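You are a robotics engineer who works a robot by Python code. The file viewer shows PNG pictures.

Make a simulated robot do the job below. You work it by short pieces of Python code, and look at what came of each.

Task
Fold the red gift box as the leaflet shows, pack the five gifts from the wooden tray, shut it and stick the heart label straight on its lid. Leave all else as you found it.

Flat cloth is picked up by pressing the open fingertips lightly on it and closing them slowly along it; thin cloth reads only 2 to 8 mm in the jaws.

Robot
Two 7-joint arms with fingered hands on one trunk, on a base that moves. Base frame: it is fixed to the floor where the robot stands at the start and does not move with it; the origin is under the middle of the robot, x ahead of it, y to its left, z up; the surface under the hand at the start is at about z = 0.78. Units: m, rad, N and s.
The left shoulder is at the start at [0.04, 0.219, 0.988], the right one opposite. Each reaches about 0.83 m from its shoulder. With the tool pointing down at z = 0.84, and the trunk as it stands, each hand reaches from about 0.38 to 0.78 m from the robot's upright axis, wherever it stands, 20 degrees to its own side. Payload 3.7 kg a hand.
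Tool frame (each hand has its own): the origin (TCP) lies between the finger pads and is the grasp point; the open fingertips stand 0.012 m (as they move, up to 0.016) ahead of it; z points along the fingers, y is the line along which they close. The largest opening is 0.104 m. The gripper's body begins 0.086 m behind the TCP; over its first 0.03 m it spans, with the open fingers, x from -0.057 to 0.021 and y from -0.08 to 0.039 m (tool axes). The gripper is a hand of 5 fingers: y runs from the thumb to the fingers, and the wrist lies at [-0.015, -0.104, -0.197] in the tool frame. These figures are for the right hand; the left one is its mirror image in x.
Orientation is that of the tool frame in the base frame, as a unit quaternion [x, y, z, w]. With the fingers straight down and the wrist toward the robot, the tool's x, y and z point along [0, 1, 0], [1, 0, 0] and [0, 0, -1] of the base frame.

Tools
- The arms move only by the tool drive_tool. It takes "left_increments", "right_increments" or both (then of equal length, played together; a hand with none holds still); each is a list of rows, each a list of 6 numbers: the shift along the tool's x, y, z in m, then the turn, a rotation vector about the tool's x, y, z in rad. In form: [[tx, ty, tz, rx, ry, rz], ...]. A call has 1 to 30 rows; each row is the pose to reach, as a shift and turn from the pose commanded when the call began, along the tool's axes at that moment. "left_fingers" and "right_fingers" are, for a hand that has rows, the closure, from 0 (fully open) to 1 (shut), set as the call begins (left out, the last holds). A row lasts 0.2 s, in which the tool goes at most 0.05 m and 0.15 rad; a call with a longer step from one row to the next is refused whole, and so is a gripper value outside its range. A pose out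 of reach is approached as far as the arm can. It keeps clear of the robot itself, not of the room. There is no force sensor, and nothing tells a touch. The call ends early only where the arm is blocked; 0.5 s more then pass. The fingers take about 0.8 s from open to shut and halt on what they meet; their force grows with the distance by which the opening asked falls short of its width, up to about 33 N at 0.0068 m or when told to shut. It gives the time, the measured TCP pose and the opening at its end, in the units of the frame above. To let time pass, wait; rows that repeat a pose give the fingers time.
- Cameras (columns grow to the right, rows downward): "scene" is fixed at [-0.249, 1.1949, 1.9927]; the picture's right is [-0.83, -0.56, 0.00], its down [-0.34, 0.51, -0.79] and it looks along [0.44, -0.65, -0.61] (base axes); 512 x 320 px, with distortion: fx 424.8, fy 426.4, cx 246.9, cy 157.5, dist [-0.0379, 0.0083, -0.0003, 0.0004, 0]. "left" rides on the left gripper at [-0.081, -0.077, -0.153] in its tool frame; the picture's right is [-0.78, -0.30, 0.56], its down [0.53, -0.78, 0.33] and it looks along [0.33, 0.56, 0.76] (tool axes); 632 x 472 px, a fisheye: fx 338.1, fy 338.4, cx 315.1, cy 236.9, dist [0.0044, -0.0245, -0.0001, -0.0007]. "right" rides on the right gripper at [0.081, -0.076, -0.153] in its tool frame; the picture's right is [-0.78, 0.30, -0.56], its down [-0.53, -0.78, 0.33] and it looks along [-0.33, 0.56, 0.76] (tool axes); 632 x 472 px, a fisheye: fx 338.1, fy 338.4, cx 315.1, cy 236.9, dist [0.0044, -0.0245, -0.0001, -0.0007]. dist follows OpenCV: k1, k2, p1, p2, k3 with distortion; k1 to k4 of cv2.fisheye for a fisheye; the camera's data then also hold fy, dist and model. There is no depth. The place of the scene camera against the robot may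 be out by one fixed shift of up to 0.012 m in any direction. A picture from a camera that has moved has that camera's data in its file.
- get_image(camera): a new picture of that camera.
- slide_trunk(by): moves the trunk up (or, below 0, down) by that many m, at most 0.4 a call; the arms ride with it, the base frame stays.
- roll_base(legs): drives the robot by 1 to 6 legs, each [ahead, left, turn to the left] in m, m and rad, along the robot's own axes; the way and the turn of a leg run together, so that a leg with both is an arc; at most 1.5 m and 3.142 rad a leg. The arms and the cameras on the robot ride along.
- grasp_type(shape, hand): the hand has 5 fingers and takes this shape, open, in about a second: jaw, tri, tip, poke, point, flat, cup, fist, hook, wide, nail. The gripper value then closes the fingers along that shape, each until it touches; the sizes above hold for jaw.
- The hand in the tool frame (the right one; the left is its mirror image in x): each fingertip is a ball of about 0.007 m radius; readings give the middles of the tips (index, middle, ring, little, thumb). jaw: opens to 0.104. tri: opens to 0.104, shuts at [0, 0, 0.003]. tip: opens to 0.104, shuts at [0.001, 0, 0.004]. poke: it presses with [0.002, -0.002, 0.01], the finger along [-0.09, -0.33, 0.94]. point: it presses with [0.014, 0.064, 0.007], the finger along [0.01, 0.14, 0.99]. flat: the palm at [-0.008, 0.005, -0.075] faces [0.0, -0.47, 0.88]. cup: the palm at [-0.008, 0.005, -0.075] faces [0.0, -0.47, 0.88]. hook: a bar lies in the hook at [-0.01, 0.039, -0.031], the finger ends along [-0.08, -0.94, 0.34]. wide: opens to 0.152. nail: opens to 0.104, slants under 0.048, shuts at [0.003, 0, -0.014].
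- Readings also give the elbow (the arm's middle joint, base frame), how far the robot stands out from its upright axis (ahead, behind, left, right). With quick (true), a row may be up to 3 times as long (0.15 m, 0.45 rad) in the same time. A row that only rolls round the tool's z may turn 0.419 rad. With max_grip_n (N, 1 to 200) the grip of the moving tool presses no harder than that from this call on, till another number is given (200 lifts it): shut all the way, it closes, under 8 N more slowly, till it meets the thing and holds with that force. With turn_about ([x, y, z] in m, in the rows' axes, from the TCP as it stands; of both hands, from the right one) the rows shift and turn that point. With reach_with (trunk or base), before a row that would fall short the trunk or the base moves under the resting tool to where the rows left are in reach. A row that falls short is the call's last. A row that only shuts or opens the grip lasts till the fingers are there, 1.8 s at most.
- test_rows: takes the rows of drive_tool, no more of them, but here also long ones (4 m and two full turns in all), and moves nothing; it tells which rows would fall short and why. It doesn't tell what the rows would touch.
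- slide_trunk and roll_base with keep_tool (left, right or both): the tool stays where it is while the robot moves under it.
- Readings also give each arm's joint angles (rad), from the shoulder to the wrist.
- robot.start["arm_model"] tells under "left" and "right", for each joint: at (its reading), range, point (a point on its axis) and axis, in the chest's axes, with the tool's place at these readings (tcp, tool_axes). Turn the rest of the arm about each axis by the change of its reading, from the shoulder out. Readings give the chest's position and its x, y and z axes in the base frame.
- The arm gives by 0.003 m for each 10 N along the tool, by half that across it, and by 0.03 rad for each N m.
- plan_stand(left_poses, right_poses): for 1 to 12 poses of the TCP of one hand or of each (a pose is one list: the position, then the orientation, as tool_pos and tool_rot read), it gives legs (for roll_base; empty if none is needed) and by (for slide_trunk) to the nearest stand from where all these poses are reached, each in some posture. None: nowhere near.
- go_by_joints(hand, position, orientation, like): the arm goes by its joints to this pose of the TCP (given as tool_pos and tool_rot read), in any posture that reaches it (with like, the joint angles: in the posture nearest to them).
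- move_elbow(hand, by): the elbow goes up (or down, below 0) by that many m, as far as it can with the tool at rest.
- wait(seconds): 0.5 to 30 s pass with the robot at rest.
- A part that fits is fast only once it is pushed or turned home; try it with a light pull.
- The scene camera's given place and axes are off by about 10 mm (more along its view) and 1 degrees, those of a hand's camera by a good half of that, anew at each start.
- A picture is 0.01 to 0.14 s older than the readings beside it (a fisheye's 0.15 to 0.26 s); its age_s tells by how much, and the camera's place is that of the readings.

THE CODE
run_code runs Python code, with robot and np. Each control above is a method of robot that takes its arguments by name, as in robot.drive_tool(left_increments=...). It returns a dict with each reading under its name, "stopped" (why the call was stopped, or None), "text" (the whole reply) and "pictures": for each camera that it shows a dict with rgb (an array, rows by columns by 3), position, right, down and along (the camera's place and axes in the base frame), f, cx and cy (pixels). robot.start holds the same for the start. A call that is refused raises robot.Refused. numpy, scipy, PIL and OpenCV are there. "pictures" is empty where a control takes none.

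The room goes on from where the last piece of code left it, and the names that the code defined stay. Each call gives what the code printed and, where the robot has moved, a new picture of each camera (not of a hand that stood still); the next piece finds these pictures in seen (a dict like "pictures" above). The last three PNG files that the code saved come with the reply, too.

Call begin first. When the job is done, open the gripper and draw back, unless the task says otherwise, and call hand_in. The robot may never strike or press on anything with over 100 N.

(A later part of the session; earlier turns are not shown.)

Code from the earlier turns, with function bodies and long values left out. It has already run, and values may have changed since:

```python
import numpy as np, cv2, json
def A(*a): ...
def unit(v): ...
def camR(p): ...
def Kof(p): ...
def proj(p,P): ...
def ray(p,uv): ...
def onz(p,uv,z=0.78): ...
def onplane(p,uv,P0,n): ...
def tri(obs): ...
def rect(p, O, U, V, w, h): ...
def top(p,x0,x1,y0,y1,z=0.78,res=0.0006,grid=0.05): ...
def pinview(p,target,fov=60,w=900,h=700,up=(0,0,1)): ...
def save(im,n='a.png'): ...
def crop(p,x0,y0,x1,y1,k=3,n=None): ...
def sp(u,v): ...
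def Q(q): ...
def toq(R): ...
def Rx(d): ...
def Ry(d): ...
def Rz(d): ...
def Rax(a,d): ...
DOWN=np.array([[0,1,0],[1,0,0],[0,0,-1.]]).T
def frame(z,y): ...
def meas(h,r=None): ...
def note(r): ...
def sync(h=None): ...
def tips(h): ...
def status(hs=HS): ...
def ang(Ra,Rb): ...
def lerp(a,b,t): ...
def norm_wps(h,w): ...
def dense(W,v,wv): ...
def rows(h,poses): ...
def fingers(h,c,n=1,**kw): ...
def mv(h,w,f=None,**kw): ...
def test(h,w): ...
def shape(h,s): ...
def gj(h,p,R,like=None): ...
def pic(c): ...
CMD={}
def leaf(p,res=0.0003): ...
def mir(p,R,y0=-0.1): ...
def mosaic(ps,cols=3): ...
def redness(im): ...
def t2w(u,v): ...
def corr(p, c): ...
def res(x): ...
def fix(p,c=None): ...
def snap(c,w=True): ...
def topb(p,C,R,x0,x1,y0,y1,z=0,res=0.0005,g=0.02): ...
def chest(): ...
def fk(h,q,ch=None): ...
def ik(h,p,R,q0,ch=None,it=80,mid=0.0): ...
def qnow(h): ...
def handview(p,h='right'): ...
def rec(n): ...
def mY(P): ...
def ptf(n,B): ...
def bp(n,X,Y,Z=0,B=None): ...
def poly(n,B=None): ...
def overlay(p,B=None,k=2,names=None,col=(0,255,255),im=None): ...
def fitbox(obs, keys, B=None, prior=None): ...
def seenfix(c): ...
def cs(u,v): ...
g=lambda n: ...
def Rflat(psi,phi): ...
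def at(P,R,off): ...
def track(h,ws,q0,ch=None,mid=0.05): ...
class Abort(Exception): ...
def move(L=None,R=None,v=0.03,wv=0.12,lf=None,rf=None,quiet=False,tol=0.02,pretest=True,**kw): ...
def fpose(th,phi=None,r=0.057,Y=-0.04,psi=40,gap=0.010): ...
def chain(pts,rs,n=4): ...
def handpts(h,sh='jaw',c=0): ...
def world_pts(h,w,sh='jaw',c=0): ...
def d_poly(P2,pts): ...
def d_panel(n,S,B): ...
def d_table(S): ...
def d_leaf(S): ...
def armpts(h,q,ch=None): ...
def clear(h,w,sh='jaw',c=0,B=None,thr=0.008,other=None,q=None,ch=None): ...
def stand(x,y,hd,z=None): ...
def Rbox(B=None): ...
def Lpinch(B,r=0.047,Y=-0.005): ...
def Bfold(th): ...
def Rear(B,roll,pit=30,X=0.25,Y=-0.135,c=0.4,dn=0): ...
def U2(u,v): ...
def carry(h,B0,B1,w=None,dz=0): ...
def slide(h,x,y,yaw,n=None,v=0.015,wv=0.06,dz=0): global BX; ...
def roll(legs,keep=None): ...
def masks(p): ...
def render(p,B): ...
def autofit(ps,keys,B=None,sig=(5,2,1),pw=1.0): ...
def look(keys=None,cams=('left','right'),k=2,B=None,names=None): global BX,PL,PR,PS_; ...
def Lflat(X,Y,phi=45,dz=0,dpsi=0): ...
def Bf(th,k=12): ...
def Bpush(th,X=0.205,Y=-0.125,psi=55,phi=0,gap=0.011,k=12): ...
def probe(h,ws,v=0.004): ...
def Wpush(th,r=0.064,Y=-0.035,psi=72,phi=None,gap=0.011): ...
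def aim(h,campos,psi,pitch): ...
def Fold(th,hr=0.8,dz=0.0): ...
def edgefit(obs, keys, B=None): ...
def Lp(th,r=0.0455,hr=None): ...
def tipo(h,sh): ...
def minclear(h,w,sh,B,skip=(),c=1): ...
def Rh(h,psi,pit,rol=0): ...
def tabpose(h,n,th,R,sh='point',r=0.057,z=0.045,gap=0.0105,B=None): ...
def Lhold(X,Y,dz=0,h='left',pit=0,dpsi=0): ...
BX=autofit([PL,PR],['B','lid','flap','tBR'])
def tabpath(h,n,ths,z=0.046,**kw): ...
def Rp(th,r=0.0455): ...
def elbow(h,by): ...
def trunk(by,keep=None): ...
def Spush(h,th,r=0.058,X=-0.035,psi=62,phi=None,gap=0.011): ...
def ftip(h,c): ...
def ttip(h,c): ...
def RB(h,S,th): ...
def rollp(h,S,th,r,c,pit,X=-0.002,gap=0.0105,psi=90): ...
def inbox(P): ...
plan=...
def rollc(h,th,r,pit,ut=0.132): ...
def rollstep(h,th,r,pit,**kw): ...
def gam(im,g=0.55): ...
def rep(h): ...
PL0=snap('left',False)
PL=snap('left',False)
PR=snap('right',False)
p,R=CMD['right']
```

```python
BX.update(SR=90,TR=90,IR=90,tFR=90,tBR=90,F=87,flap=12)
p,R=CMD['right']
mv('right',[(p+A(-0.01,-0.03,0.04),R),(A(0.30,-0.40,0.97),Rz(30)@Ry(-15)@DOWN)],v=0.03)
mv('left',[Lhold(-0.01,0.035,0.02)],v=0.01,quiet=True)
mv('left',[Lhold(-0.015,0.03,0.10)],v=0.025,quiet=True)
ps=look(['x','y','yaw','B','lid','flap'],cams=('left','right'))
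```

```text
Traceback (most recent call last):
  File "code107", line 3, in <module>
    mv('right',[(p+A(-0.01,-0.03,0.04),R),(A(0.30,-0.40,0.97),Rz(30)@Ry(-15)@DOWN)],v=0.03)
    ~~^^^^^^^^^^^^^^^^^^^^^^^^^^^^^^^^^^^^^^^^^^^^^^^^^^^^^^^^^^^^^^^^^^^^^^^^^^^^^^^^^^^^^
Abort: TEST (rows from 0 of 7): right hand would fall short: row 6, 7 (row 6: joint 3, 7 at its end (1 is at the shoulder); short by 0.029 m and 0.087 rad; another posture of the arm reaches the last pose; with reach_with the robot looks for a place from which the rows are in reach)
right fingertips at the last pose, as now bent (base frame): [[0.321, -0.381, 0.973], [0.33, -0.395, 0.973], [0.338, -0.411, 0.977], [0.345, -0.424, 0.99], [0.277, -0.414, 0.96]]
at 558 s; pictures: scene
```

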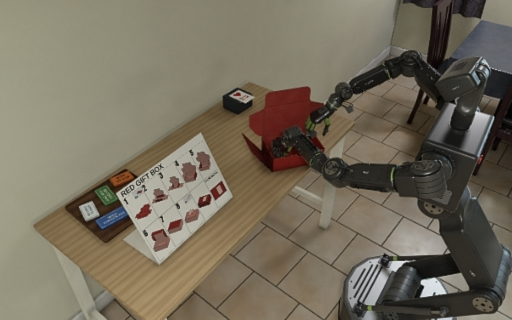

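```python
def jpath(h,q1,n=8,q0=None):
    q0=qnow(h) if q0 is None else A(q0); P0,R0=fk(h,qnow(h))[:2]; pm,Rm=CMD[h]; out=[]
    for i in range(1,n+1):
        q=q0+(A(q1)-q0)*i/n; P,R=fk(h,q)[:2]; out.append(((P+(pm-P0),Rm@R0.T@R),q))
    return out
tgt=(A(0.28,-0.40,0.97),Rz(15)@Ry(-5)@DOWN)
print(qnow('right'))
q1,e=ik('right',tgt[0],tgt[1],A(1.5,0.9,-2.0,1.9,0.2,-0.9,1.5),mid=0.05); print(np.round(q1,2),e)
J=jpath('right',q1,10)
Lw=world_pts('left',meas('left'),'jaw',1)
for w,q in J: print(np.round(w[0],3),np.round(w[1][:,2],2),clear('right',w,'jaw',0.6,q=q,thr=0.03,other=Lw))
print(test('right',[w for w,q in J])[:300])
```

```text
[ 1.827  0.621 -2.168  1.517 -1.182  0.508  2.936]
[ 1.79  1.31 -1.77  2.07  1.22 -0.92  0.64] 9.155413716388926e-06
[ 0.363 -0.214  0.92 ] [ 0.07  0.2  -0.98] i-HAND:24
[ 0.373 -0.203  0.958] [ 0.18  0.36 -0.91] 
[ 0.387 -0.21   0.995] [ 0.31  0.45 -0.84] 
[ 0.403 -0.232  1.023] [ 0.43  0.46 -0.78] l-flap:19
[ 0.413 -0.265  1.039] [ 0.52  0.41 -0.75] m-flap:15 r-flap:3 l-flap:-8
[ 0.414 -0.304  1.041] [ 0.55  0.32 -0.77] i-flap:6 m-flap:3 r-flap:16
[ 0.401 -0.341  1.03 ] [ 0.52  0.22 -0.83] 
[ 0.375 -0.372  1.011] [ 0.42  0.13 -0.9 ] 
[ 0.334 -0.393  0.989] [ 0.27  0.06 -0.96] 
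[ 0.281 -0.404  0.97 ] [ 0.08  0.02 -1.  ] 
every row is in reach
right fingertips at the last pose, as now bent (base frame): [[0.306, -0.391, 0.968], [0.311, -0.407, 0.968], [0.315, -0.423, 0.972], [0.321, -0.437, 0.984], [0.254, -0.411, 0.964]]
at 558 s; pictures: scene
```

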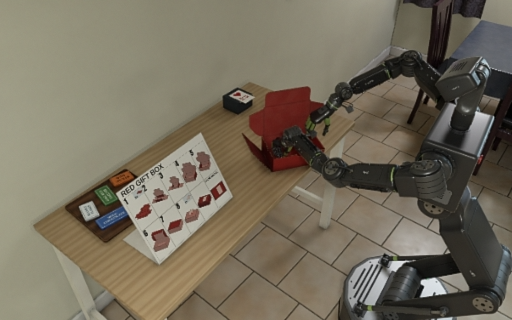

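```python
p,R=CMD['right']
path=[(p+A(-0.02,-0.03,0.03),Rz(51)@Ry(-15)@DOWN),(A(0.27,-0.36,0.94),Rz(48)@Ry(-35)@DOWN)]
mv('right',path,v=0.025)
for tq in ([1.2,1.0,-1.5,1.9,0.3,-0.7,1.3],):
    q1,e=ik('right',tgt[0],Rz(15)@Ry(-15)@DOWN,A(tq),mid=0.0); print(np.round(q1,2),e)
    J=jpath('right',q1,10)
    for w,q in J: print(np.round(w[0],3),np.round(w[1][:,2],2),clear('right',w,'jaw',0.6,q=q,thr=0.04,other=Lw))
    print(test('right',[w for w,q in J])[:300])
```

```text
right pos [ 0.2698 -0.3588  0.9384] err mm [-0.2  1.2 -1.6] ang [ 0.1  0.1 -0.1] w 0.0404 q [ 1.16  1.44 -1.46  1.97 -0.4   0.29  1.72] el [-0.1  -0.65  1.12]
[ 1.54  1.41 -1.58  2.17  0.98 -0.79  0.76] 5.174506829456762e-06
[ 0.289 -0.361  0.962] [ 0.46  0.42 -0.78] 
[ 0.305 -0.365  0.98 ] [ 0.52  0.4  -0.75] 
[ 0.318 -0.371  0.993] [ 0.56  0.37 -0.74] 
[ 0.326 -0.379  1.001] [ 0.58  0.32 -0.74] 
[ 0.331 -0.387  1.004] [ 0.58  0.27 -0.77] 
[ 0.331 -0.394  1.002] [ 0.56  0.22 -0.8 ] 
[ 0.326 -0.399  0.996] [ 0.51  0.18 -0.84] 
[ 0.316 -0.402  0.988] [ 0.44  0.14 -0.89] 
[ 0.301 -0.403  0.978] [ 0.35  0.1  -0.93] 
[ 0.28  -0.401  0.968] [ 0.25  0.07 -0.97] 
every row is in reach
right fingertips at the last pose, as now bent (base frame): [[0.306, -0.388, 0.971], [0.311, -0.405, 0.972], [0.314, -0.421, 0.975], [0.318, -0.436, 0.988], [0.255, -0.408, 0.958]]
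at 560 s; pictures: scene, right
```

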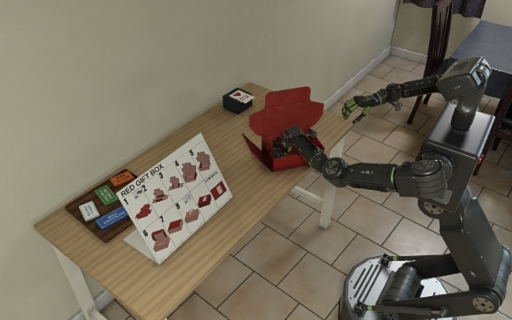

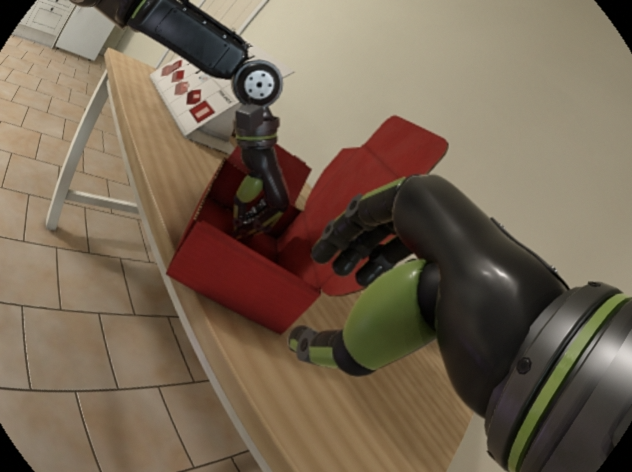

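```python
mv('right',[w for w,q in J],v=0.02,wv=0.08)
mv('left',[Lhold(-0.01,0.035,0.02)],v=0.01,quiet=True)
mv('left',[Lhold(-0.015,0.03,0.10)],v=0.025,quiet=True)
ps=look(['x','y','yaw','B','lid','flap'],cams=('left','right'))
```

```text
right pos [ 0.2802 -0.4017  0.9672] err mm [-0.1 -0.4 -0.9] ang [-0.1 -0.  -0. ] w 0.0404 q [ 2.09  1.37 -2.17  2.17  0.97 -0.71  0.84] el [-0.09 -0.64  1.17]
fit x=0.4486 y=-0.1588 yaw=-39.2(0.1) B=90.0(0.3) lid=-1.3(0.5) flap=-5.6(0.8)
at 567 s; pictures: scene, right, left, a.png, b.png
```

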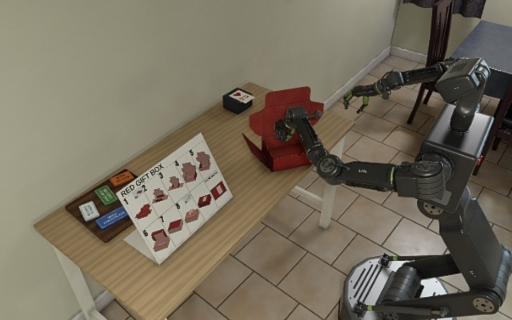

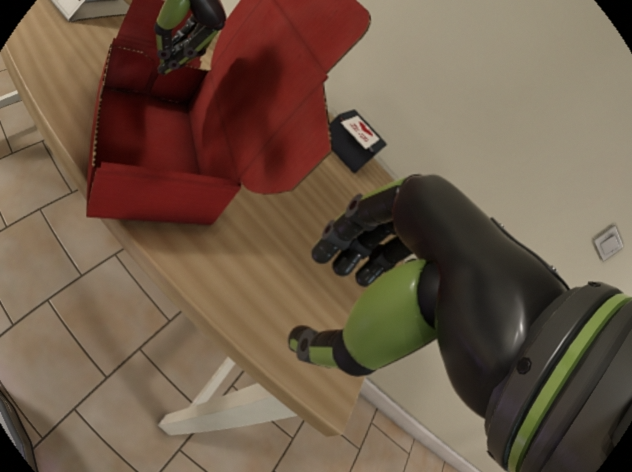

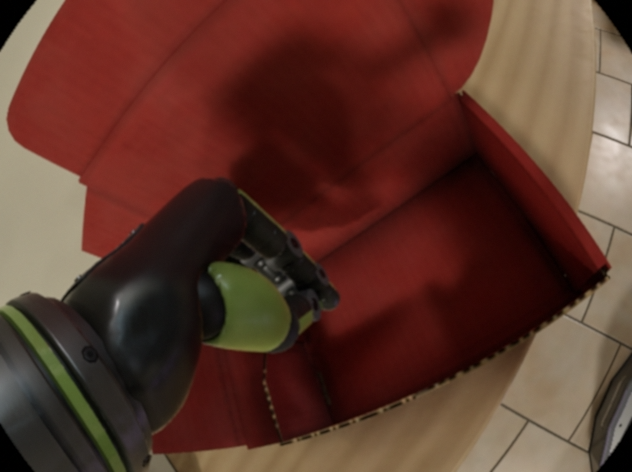

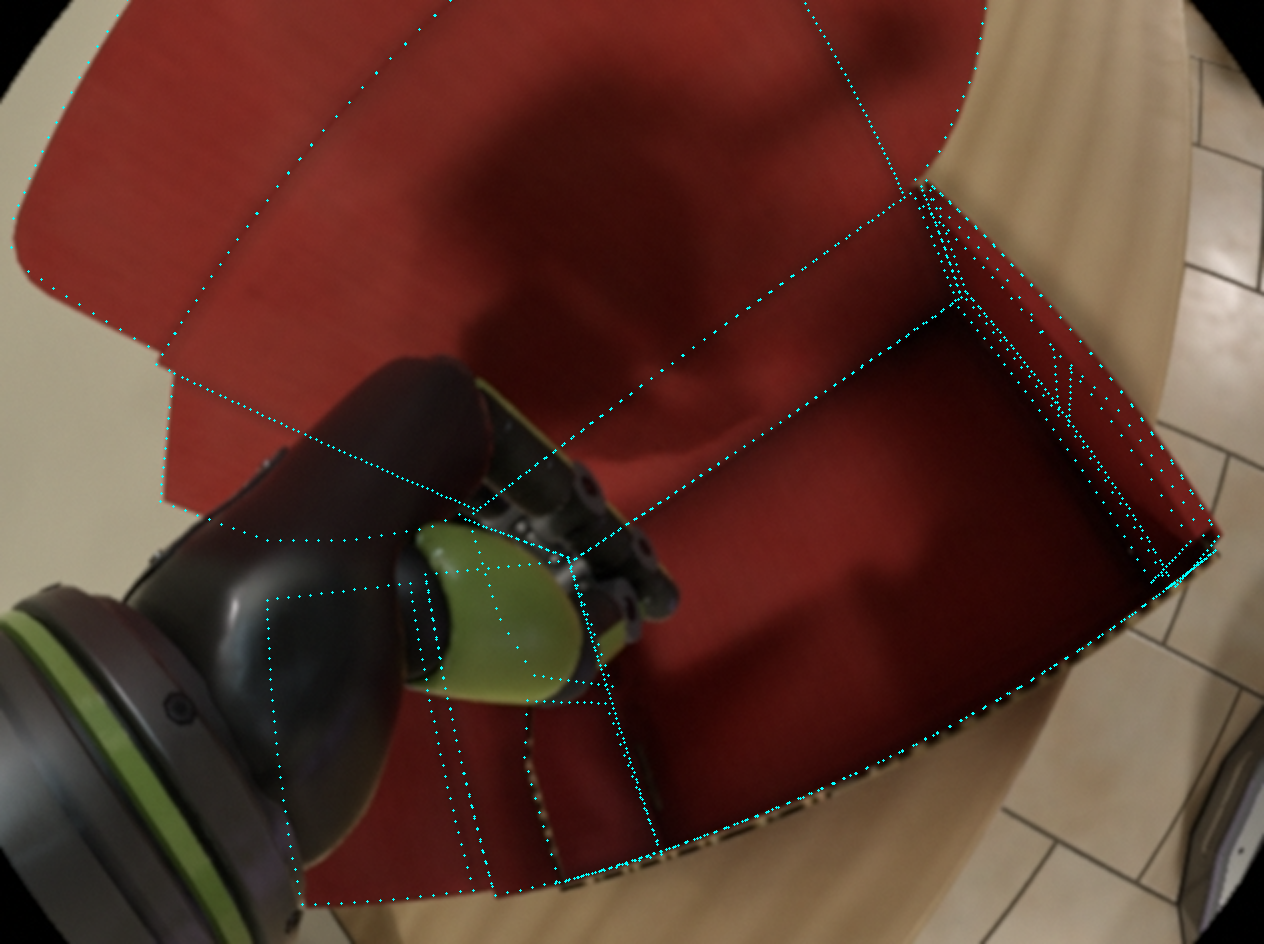

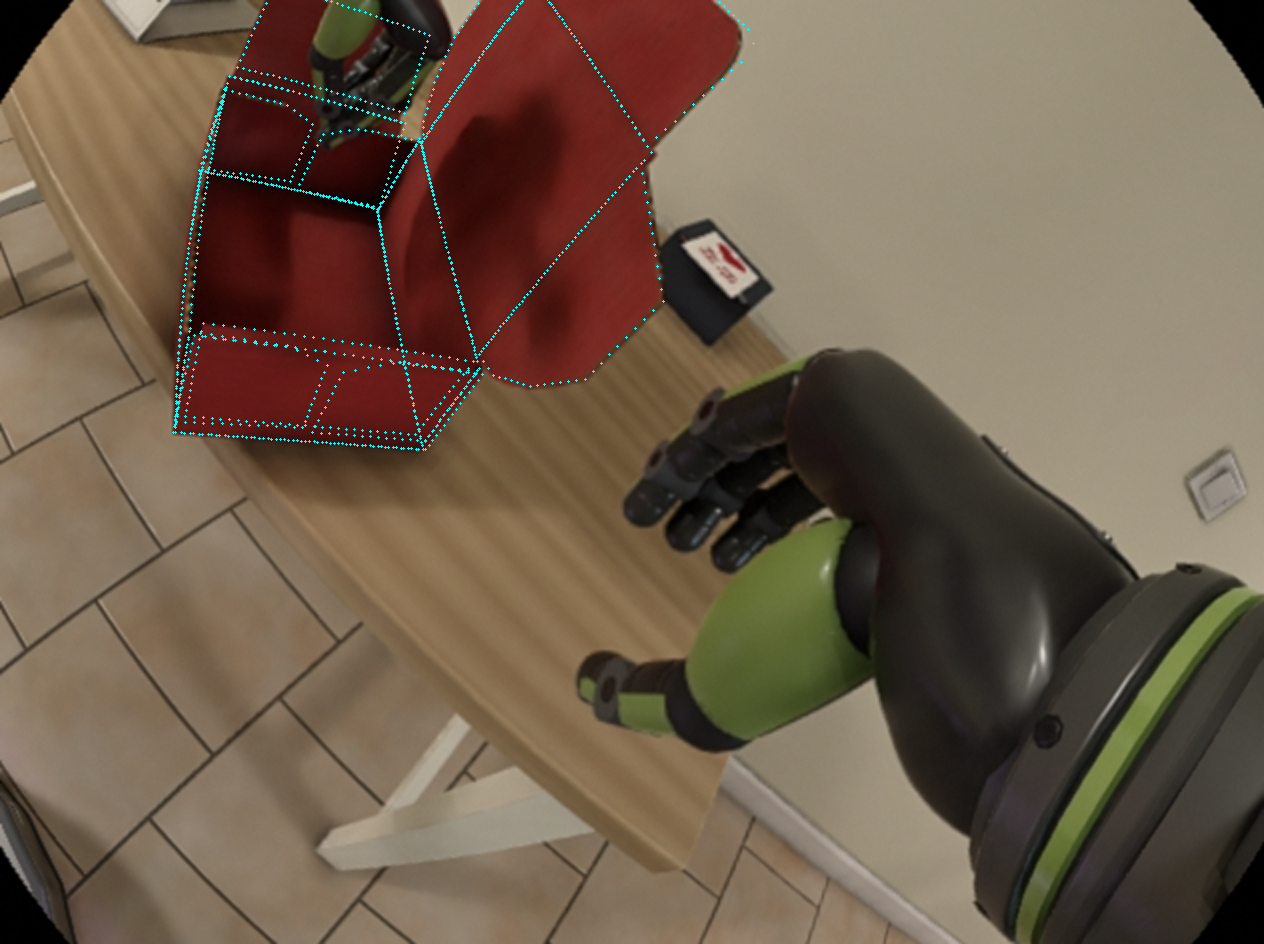

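```python
w=Lp(87); up=(w[0]+A(0,0,0.07),w[1])
mv('left',[up],f=0.55,v=0.025,quiet=True)
mv('left',[w],v=0.015)
fingers('left',1,n=3,max_grip_n=20,quiet=True)
slide('left',0.457,-0.15,0)
elbow('left',0.08)
slide('left',0.443,-0.14,37)
ps=look(['x','y','yaw','SL'],cams=('left','right'))
```

```text
left pos [ 0.3858 -0.1073  0.8225] err mm [ 0.7 -0.4 -1.9] ang [0.5 0.1 0. ] w 0.0449 q [ 0.98  0.3  -0.98  1.34  0.89 -1.07  0.04] el [0.1  0.18 0.97]
left pos [ 0.376  -0.1496  0.8224] err mm [ 1.1  0.4 -2. ] ang [0.5 0.1 0.1] w 0.0 q [ 0.93  0.08 -1.03  1.39  0.26 -1.4   0.91] el [0.1  0.12 0.95]
left pos [ 0.3762 -0.1494  0.8223] err mm [ 1.3  0.6 -2.1] ang [0.5 0.1 0.1] w 0.0 q [ 1.22  0.18 -1.46  1.39  0.56 -1.27  1.22] el [0.14 0.14 1.03]
left pos [ 0.3775 -0.1885  0.8222] err mm [ 0.1  0.9 -2.2] ang [0.4 0.3 0.1] w 0.0 q [ 1.24 -0.2  -1.46  0.94  0.52 -1.61  1.69] el [0.13 0.02 1.04]
fit x=0.4444 y=-0.1381 yaw=39.4(0.1) SL=52.1(0.5)
at 581 s; pictures: scene, left, a.png, b.png
```

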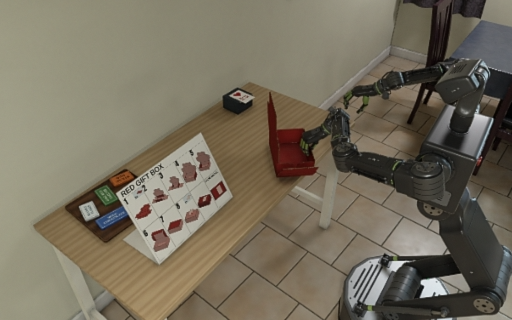

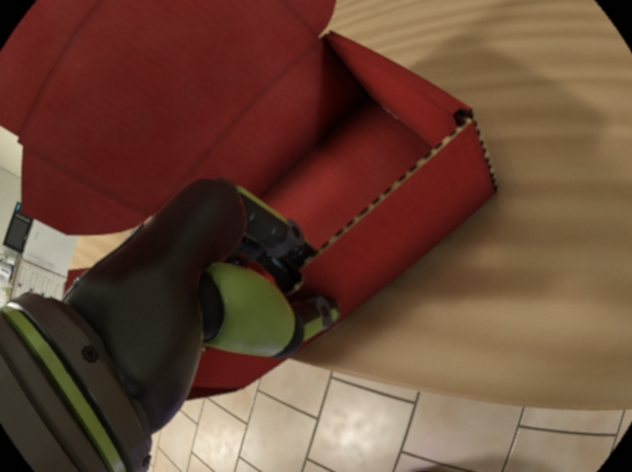

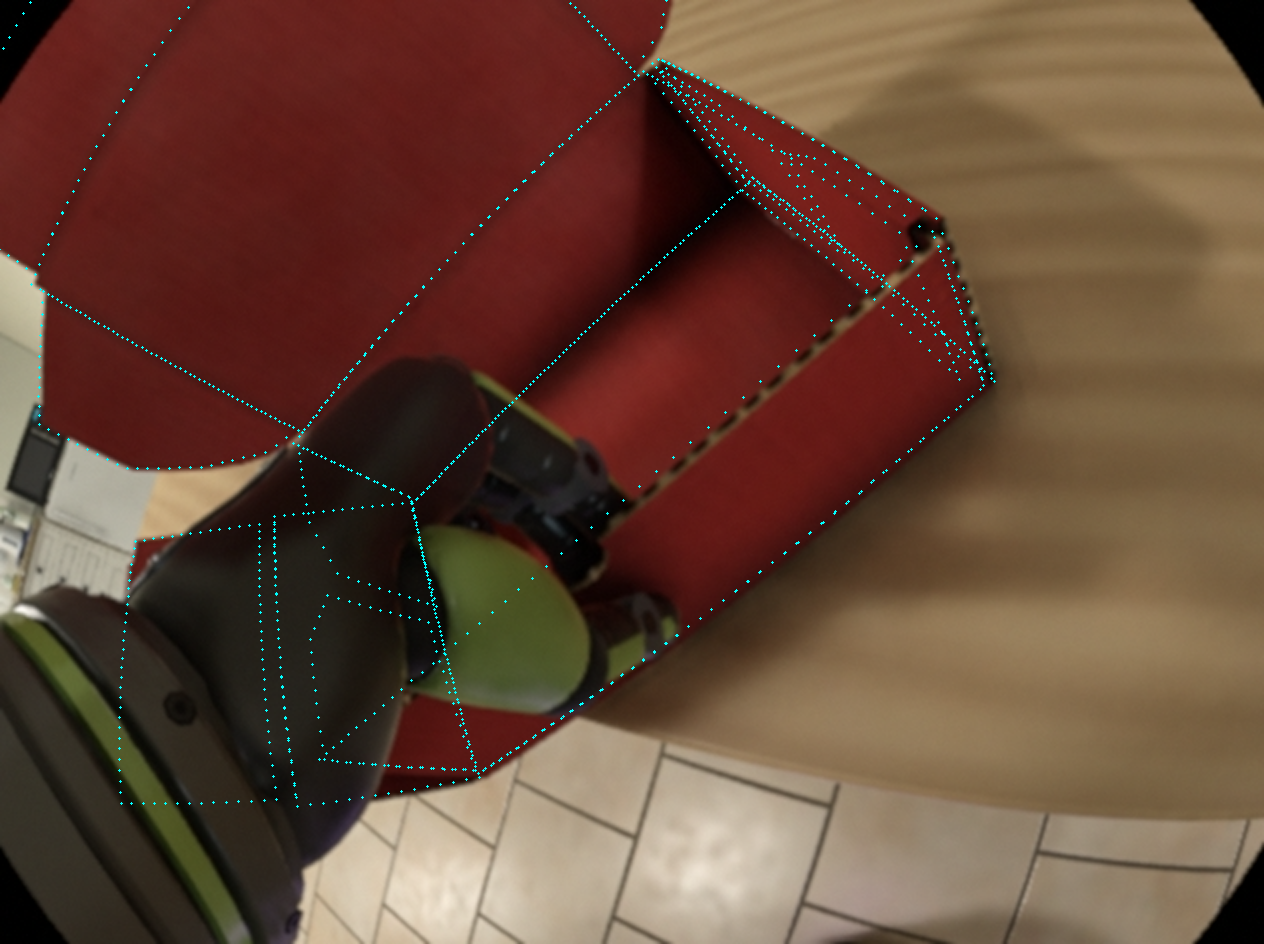

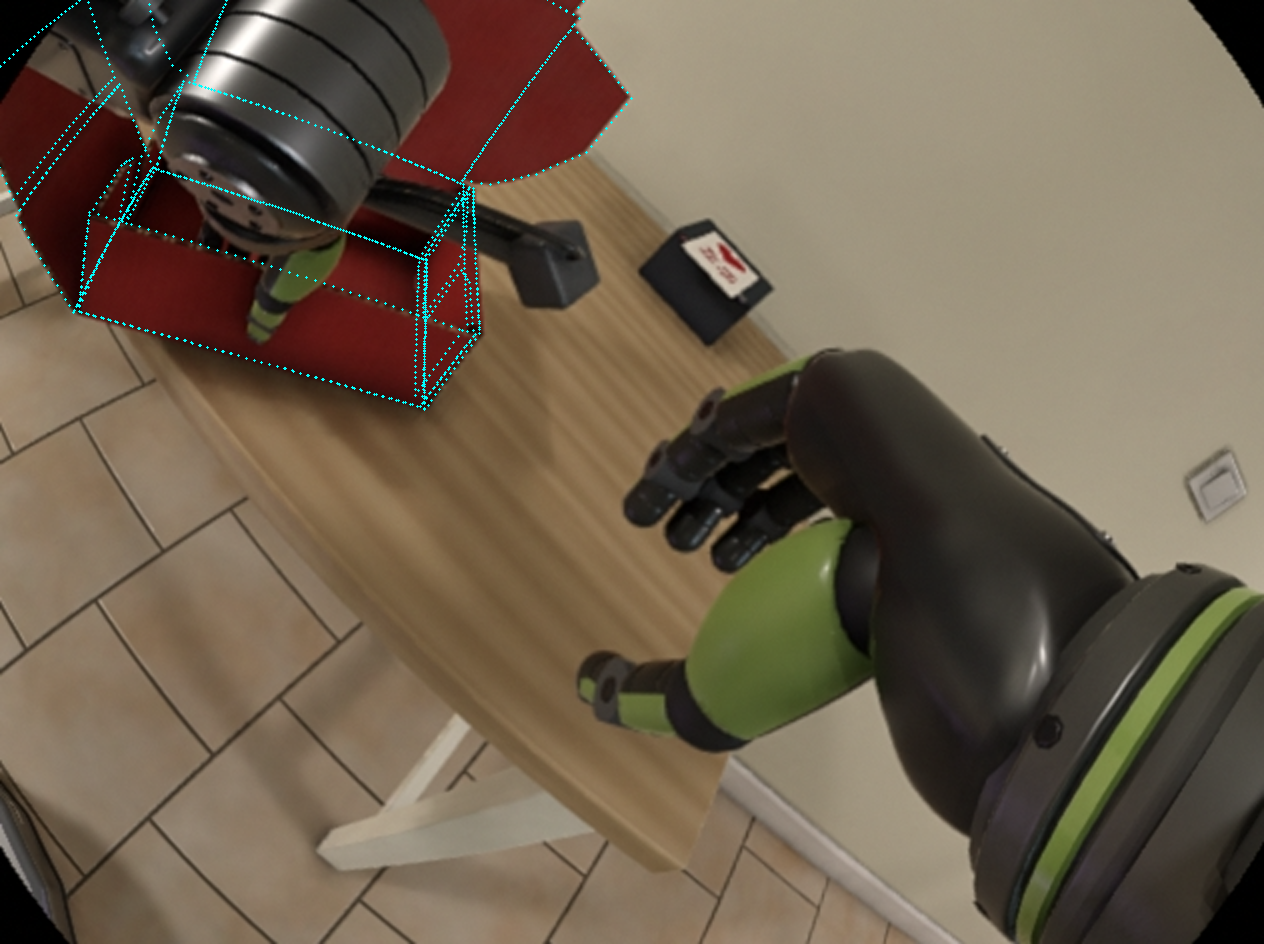

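```python
fingers('left',0.55,n=3,quiet=True)
p,R=CMD['left']
mv('left',[(p+A(0,0,0.09),R)],v=0.02,quiet=True)
mv('left',[(A(0.31,-0.05,0.99),Rz(0)@Ry(-10)@DOWN),(A(0.27,0.12,0.98),Rz(-30)@Ry(-30)@DOWN)],v=0.03)
roll([[0,-0.073,0]])
fingers('right',1,n=4,max_grip_n=20,quiet=True)
hi=Lhold(-0.015,-0.03,0.12)
mv('right',[(A(0.35,-0.30,0.96),Rz(35)@Ry(-5)@DOWN),hi],v=0.03)
ps=look(['x','y','yaw','SL','B','lid'],cams=('left','right'))
```

```text
left pos [0.269  0.1221 0.9798] err mm [-1.   2.1 -0.2] ang [0.2 0.1 0.1] w 0.0468 q [ 1.43  1.46 -1.56  2.24  0.84 -0.4   0.7 ] el [-0.11  0.42  1.13]
robot [-0.2009, -0.1877, -0.003] None []
right pos [ 0.4524 -0.1707  0.9144] err mm [0.6 0.2 0.6] ang [ 0.1 -0.  -0. ] w 0.0 q [ 1.66  0.16 -1.86  0.95  1.74 -0.76  0.11] el [ 0.15 -0.44  1.16]
fit x=0.4459 y=-0.1398 yaw=40.6(0.1) SL=52.6(0.2) B=90.4(0.3) lid=-2.3(0.4)
at 596 s; pictures: scene, right, left, a.png, b.png
```

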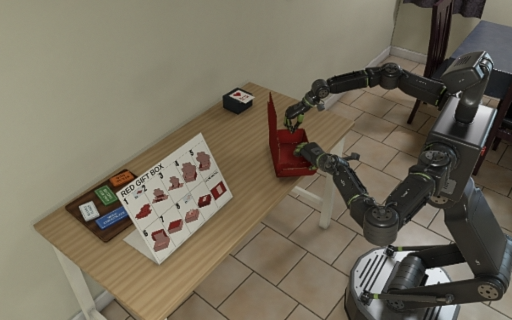

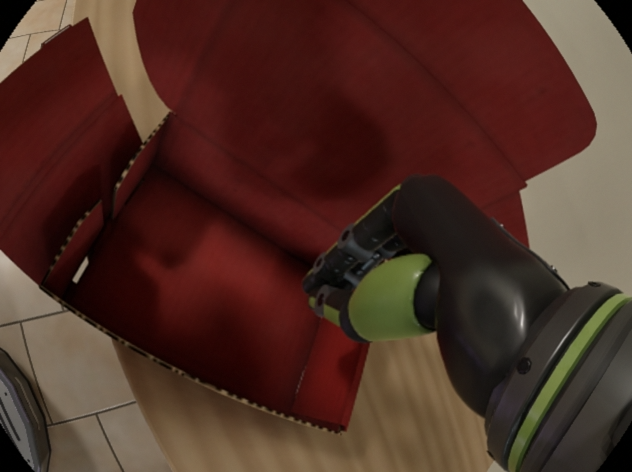

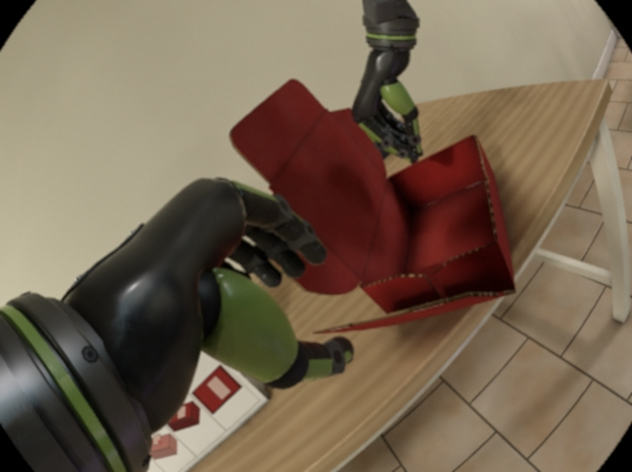

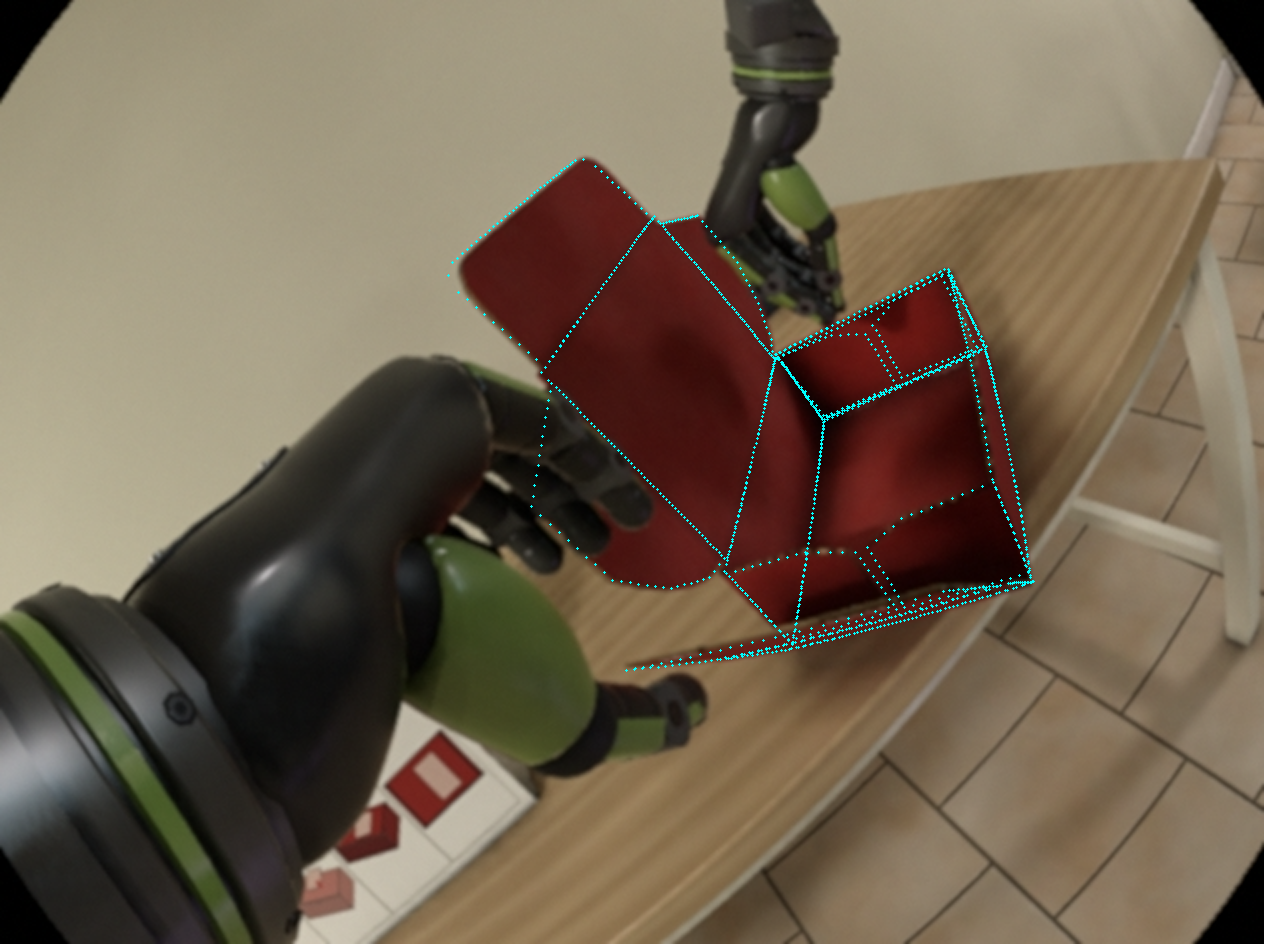

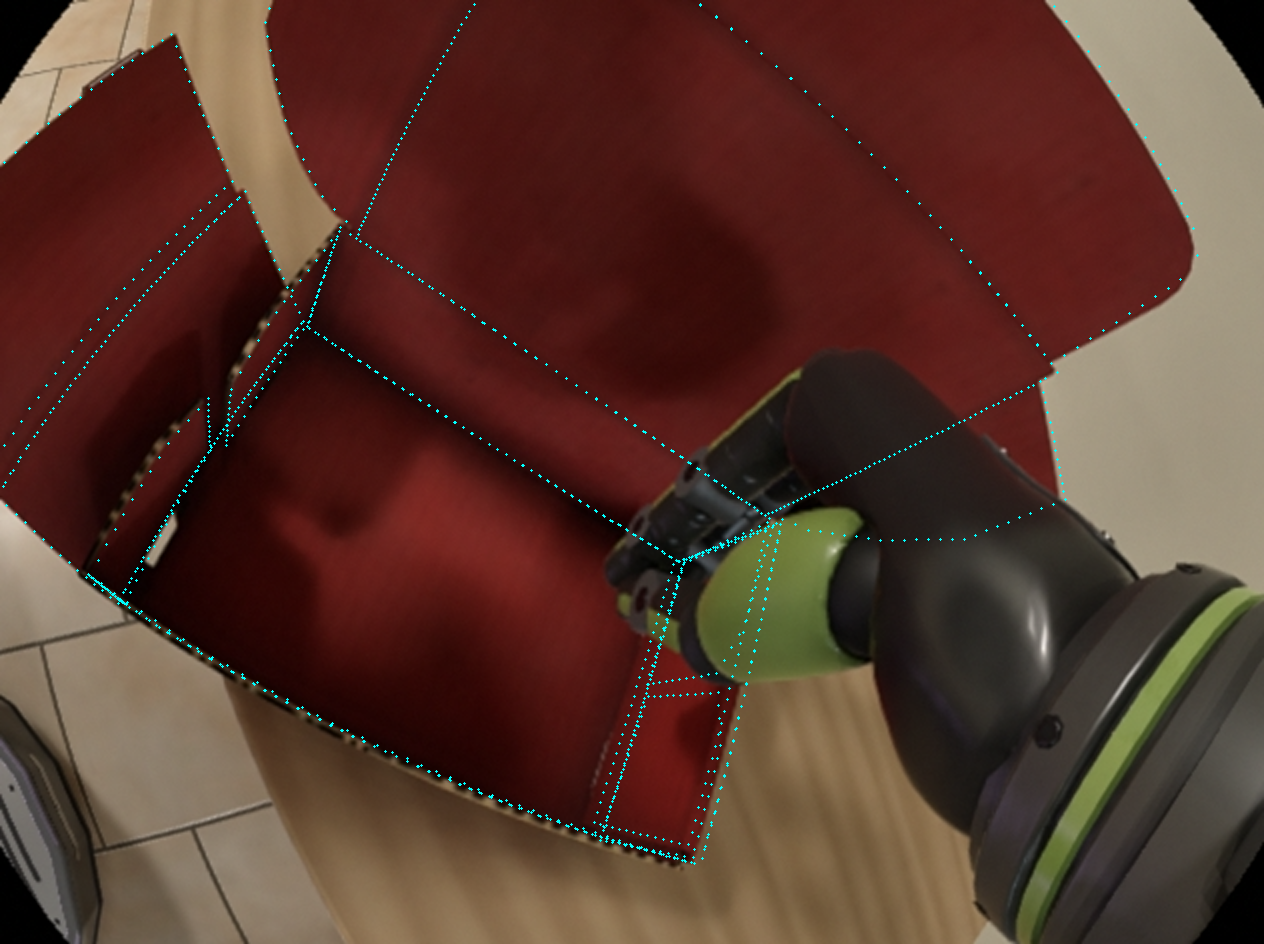

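```python
def boxtop(p,X0,X1,Y0,Y1,Z=0,res=0.0002):
    Rb=Rbox(); O=bp('base',X1,Y1,Z); w=int((Y1-Y0)/res); h=int((X1-X0)/res)
    im=rect(p,O,Rb@A(0,-res,0),Rb@A(-res,0,0),w,h); im=gam(im)
    for Y in np.arange(np.ceil(Y0*100)/100,Y1,0.01):
        c=int((Y1-Y)/res); cv2.line(im,(c,0),(c,10),(255,255,0),1); cv2.putText(im,'%d'%round(Y*1000),(c-14,22),0,0.4,(255,255,0),1)
        for X in np.arange(np.ceil(X0*50)/50,X1,0.02): cv2.circle(im,(c,int((X1-X)/res)),1,(0,255,255),-1)
    for X in np.arange(np.ceil(X0*50)/50,X1,0.02): cv2.putText(im,'%d'%round(X*1000),(2,int((X1-X)/res)+4),0,0.4,(255,255,0),1)
    return im
save(np.hstack([boxtop(PR,-0.085,0.085,0.08,0.135),boxtop(PR,-0.085,0.085,-0.135,-0.08),boxtop(PL,-0.085,0.085,-0.135,-0.08)]),'a.png')
```

```text
at 596 s; pictures: a.png
```

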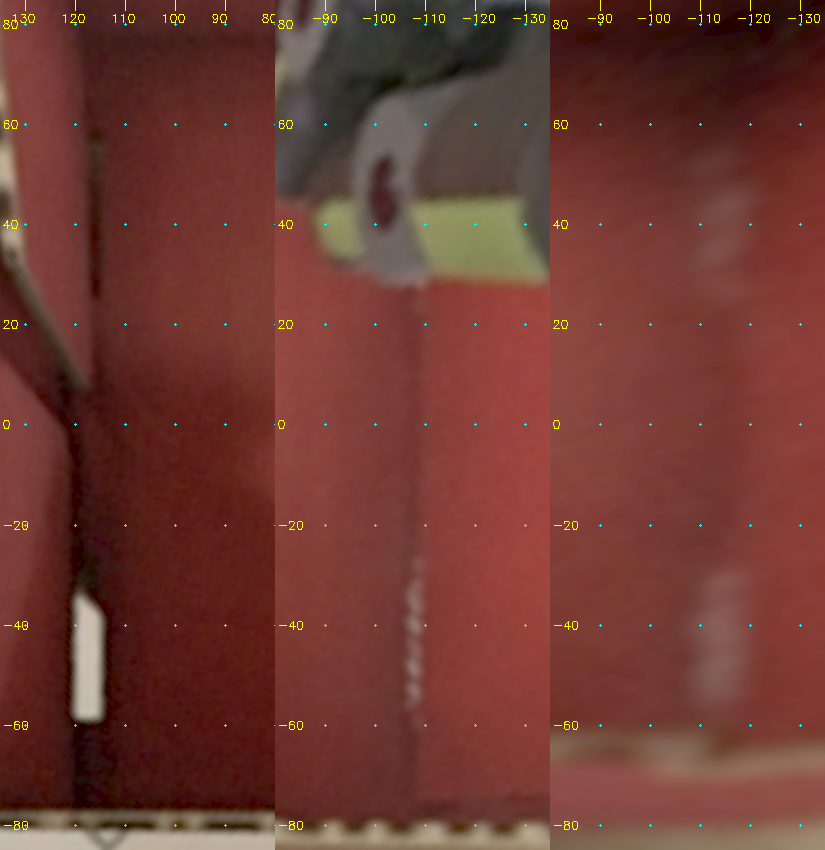

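```python
d=Rbox()@A(0,0.0015,0); BX['x']+=d[0]; BX['y']+=d[1]
mv('right',[Lhold(-0.01,-0.033,0.015)],v=0.02,quiet=True)
probe('right',[Lhold(-0.01,-0.033,d) for d in (0.003,-0.002,-0.006)])
w=rollp('left',45,0,.04,.45,45,gap=0.05)
path=[(A(0.22,0.10,0.93),w[1]),w]
cur=CMD['left']
for ww in path:
    for t in (.25,0.5,0.75,1): print(clear('left',lerp(cur,ww,t),'jaw',0.45,thr=0.02),end=' | ')
    cur=ww
print(test('left',path+[rollp('left',*a) for a in plan])[:300])
```

```text
[ 0.4588 -0.1702  0.7968] err [ 0.3  0.2 -0.8] [-0.2  0.1  0.1] tipz [0.7914 0.7929 0.7963 0.8087 0.7945]
[ 0.4588 -0.1702  0.7918] err [ 1.1 -1.1  3.2] [-0.  -0.1  0.1] tipz [0.7908 0.7919 0.7954 0.8078 0.7935]
[ 0.4588 -0.1702  0.7878] err [ 1.5 -0.7  7. ] [ 0.2 -0.1  0. ] tipz [0.7912 0.7917 0.7951 0.8075 0.7933]
 |  |  |  |  |  |  |  | every row is in reach
left fingertips at the last pose, as now bent (base frame): [[0.376, -0.084, 0.806], [0.389, -0.073, 0.807], [0.402, -0.063, 0.811], [0.414, -0.055, 0.823], [0.341, -0.034, 0.807]]
at 601 s; pictures: scene, right
```

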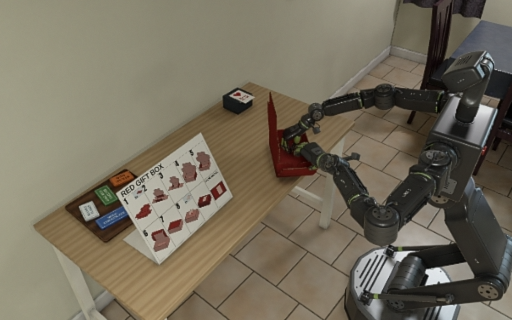

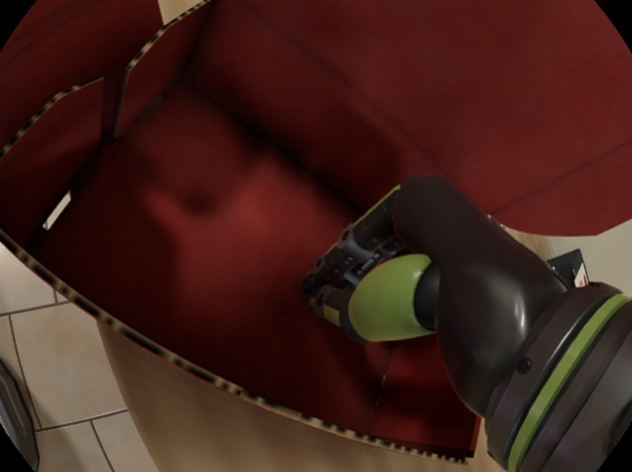

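```python
mv('left',path,f=0.45,v=0.02)
mv('left',[rollp('left',*a) for a in plan[:5]],v=0.008,wv=0.06)
mv('left',[rollp('left',*a) for a in plan[5:8]],v=0.008,wv=0.06)
ps=look(None,cams=('left','right'),B=RB('left',90,105))
```

```text
left pos [0.2589 0.0627 0.811 ] err mm [1.2 2.6 0.6] ang [ 0.  -0.2  0. ] w 0.0552 q [-0.09  0.65  0.07  1.68  2.   -0.86 -1.4 ] el [-0.16  0.23  0.88]
left pos [ 0.3522 -0.049   0.888 ] err mm [-1.4  2.9  0.1] ang [-0.2 -0.3  0. ] w 0.0563 q [ 0.52  0.67 -0.45  1.73  1.36 -0.78 -0.54] el [-0.02  0.22  0.92]
left pos [ 0.3711 -0.0674  0.8497] err mm [1.2 3.6 0. ] ang [-0.1 -0.4  0.1] w 0.0574 q [ 0.64  0.58 -0.58  1.61  1.19 -0.88 -0.44] el [0.01 0.2  0.93]
at 614 s; pictures: scene, left, a.png, b.png
```

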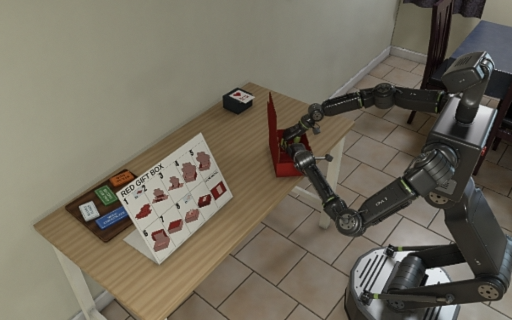

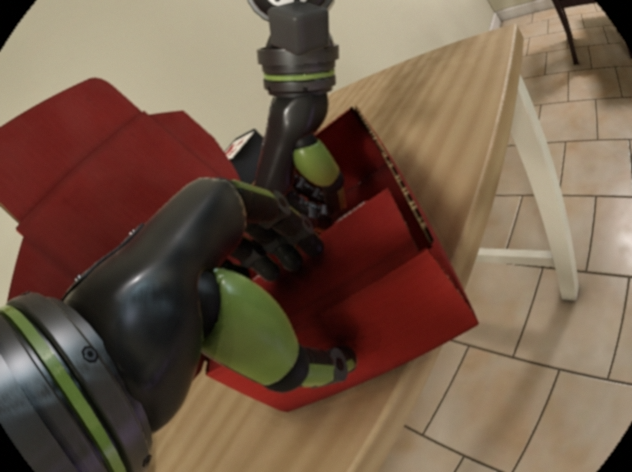

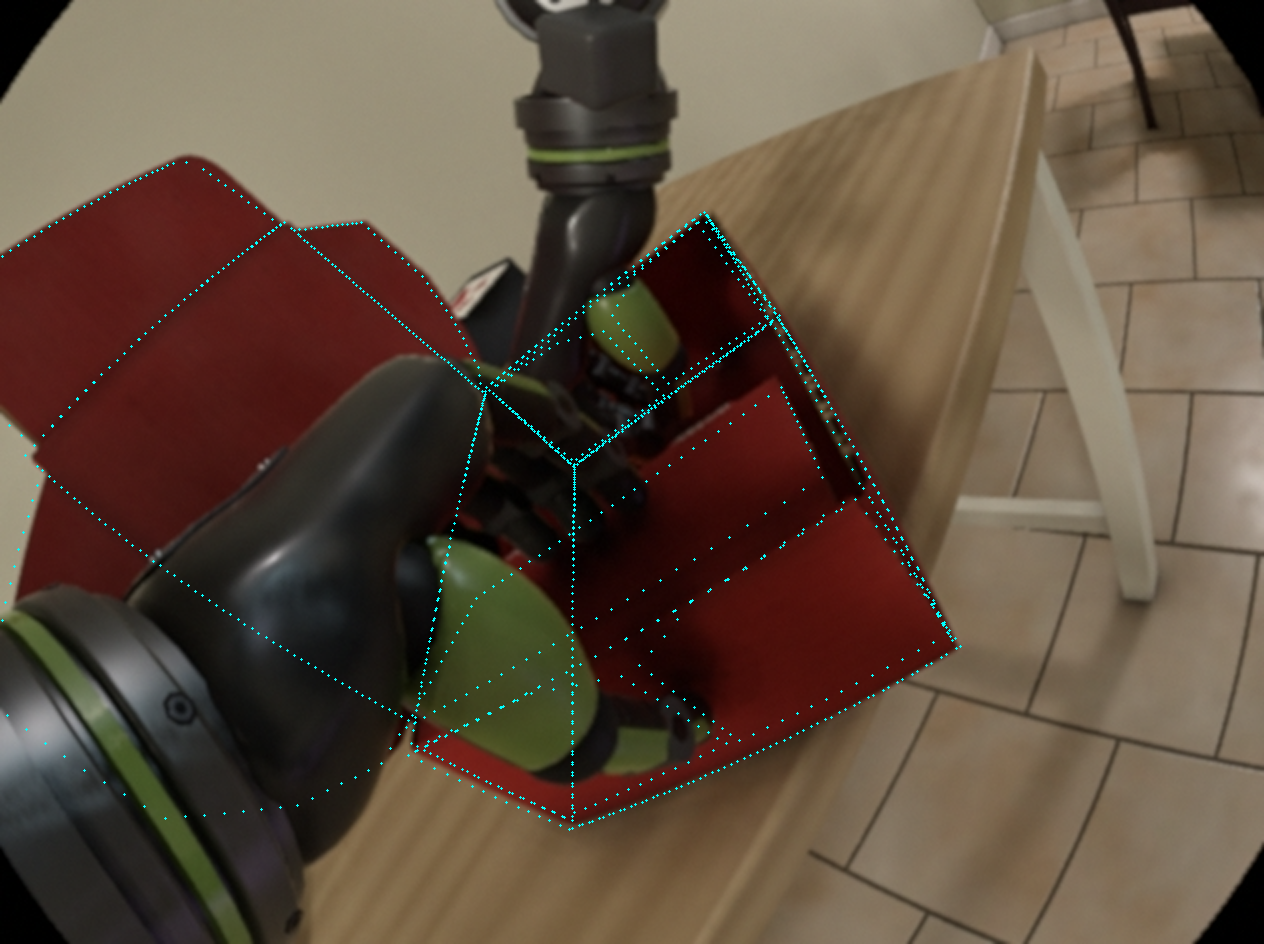

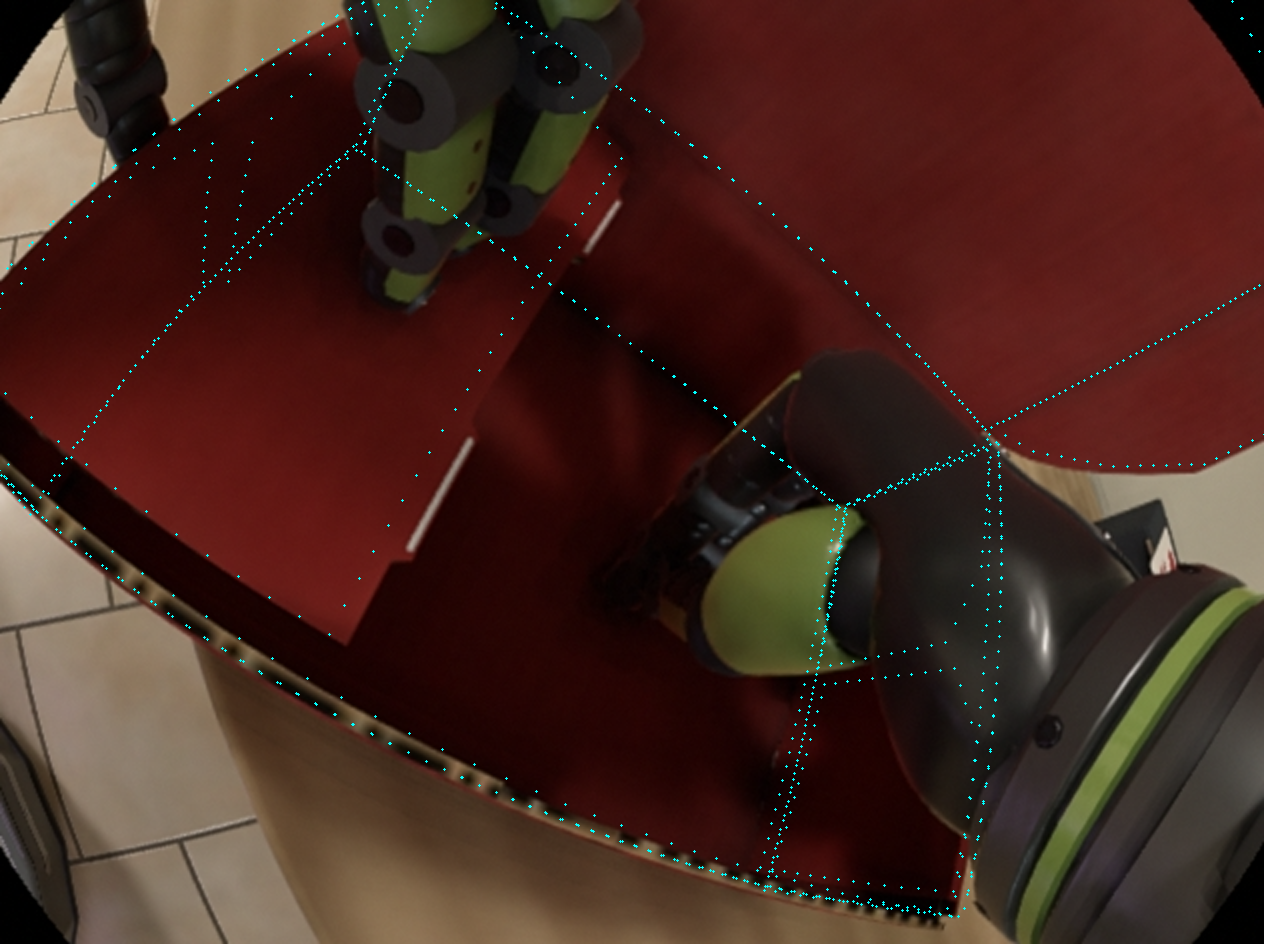

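```python
for a in [(120,.048,14),(135,.050,7),(148,.052,3),(160,.052,0),(167,.051,0)]: rollstep('left',*a)
rep('left')
PL=snap('left',False); PR=snap('right',False)
save(gam(crop(PR,0,0,302,320,4)),'a.png'); save(gam(crop(PL,170,140,470,400,4)),'b.png')
```

```text
120 c 0.50 w 0.0531 err [2.7 2.6 1.8] mid [0.0002 0.0686 0.0683] thumb [-0.0096  0.1351  0.0532] [ 0.72  0.56 -0.64  1.56  1.12 -1.01 -0.35]
135 c 0.54 w 0.0479 err [2.5 1.  1.4] mid [0.0006 0.0706 0.0542] thumb [-0.0108  0.1346  0.0466] [ 0.79  0.52 -0.7   1.51  1.08 -1.11 -0.31]
148 c 0.60 w 0.038 err [2.3 2.1 1.2] mid [-0.0001  0.0779  0.0424] thumb [-0.0106  0.1294  0.04  ] [ 0.82  0.51 -0.73  1.48  1.06 -1.16 -0.3 ]
160 c 0.69 w 0.0312 err [2.3 3.2 0.1] mid [-0.0001  0.0894  0.0345] thumb [-0.0112  0.1286  0.0365] [ 0.84  0.5  -0.75  1.45  1.04 -1.2  -0.28]
167 c 0.74 w 0.0277 err [2.7 1.9 3.3] mid [0.0012 0.0924 0.035 ] thumb [-0.0103  0.1286  0.0372] [ 0.83  0.51 -0.75  1.46  1.05 -1.2  -0.28]
w 0.0256 err [2.7 1.3 3.5] tipsY [0.093  0.0918 0.0922 0.0941 0.1289] z 0.0352
at 619 s; pictures: scene, left, a.png, b.png
```

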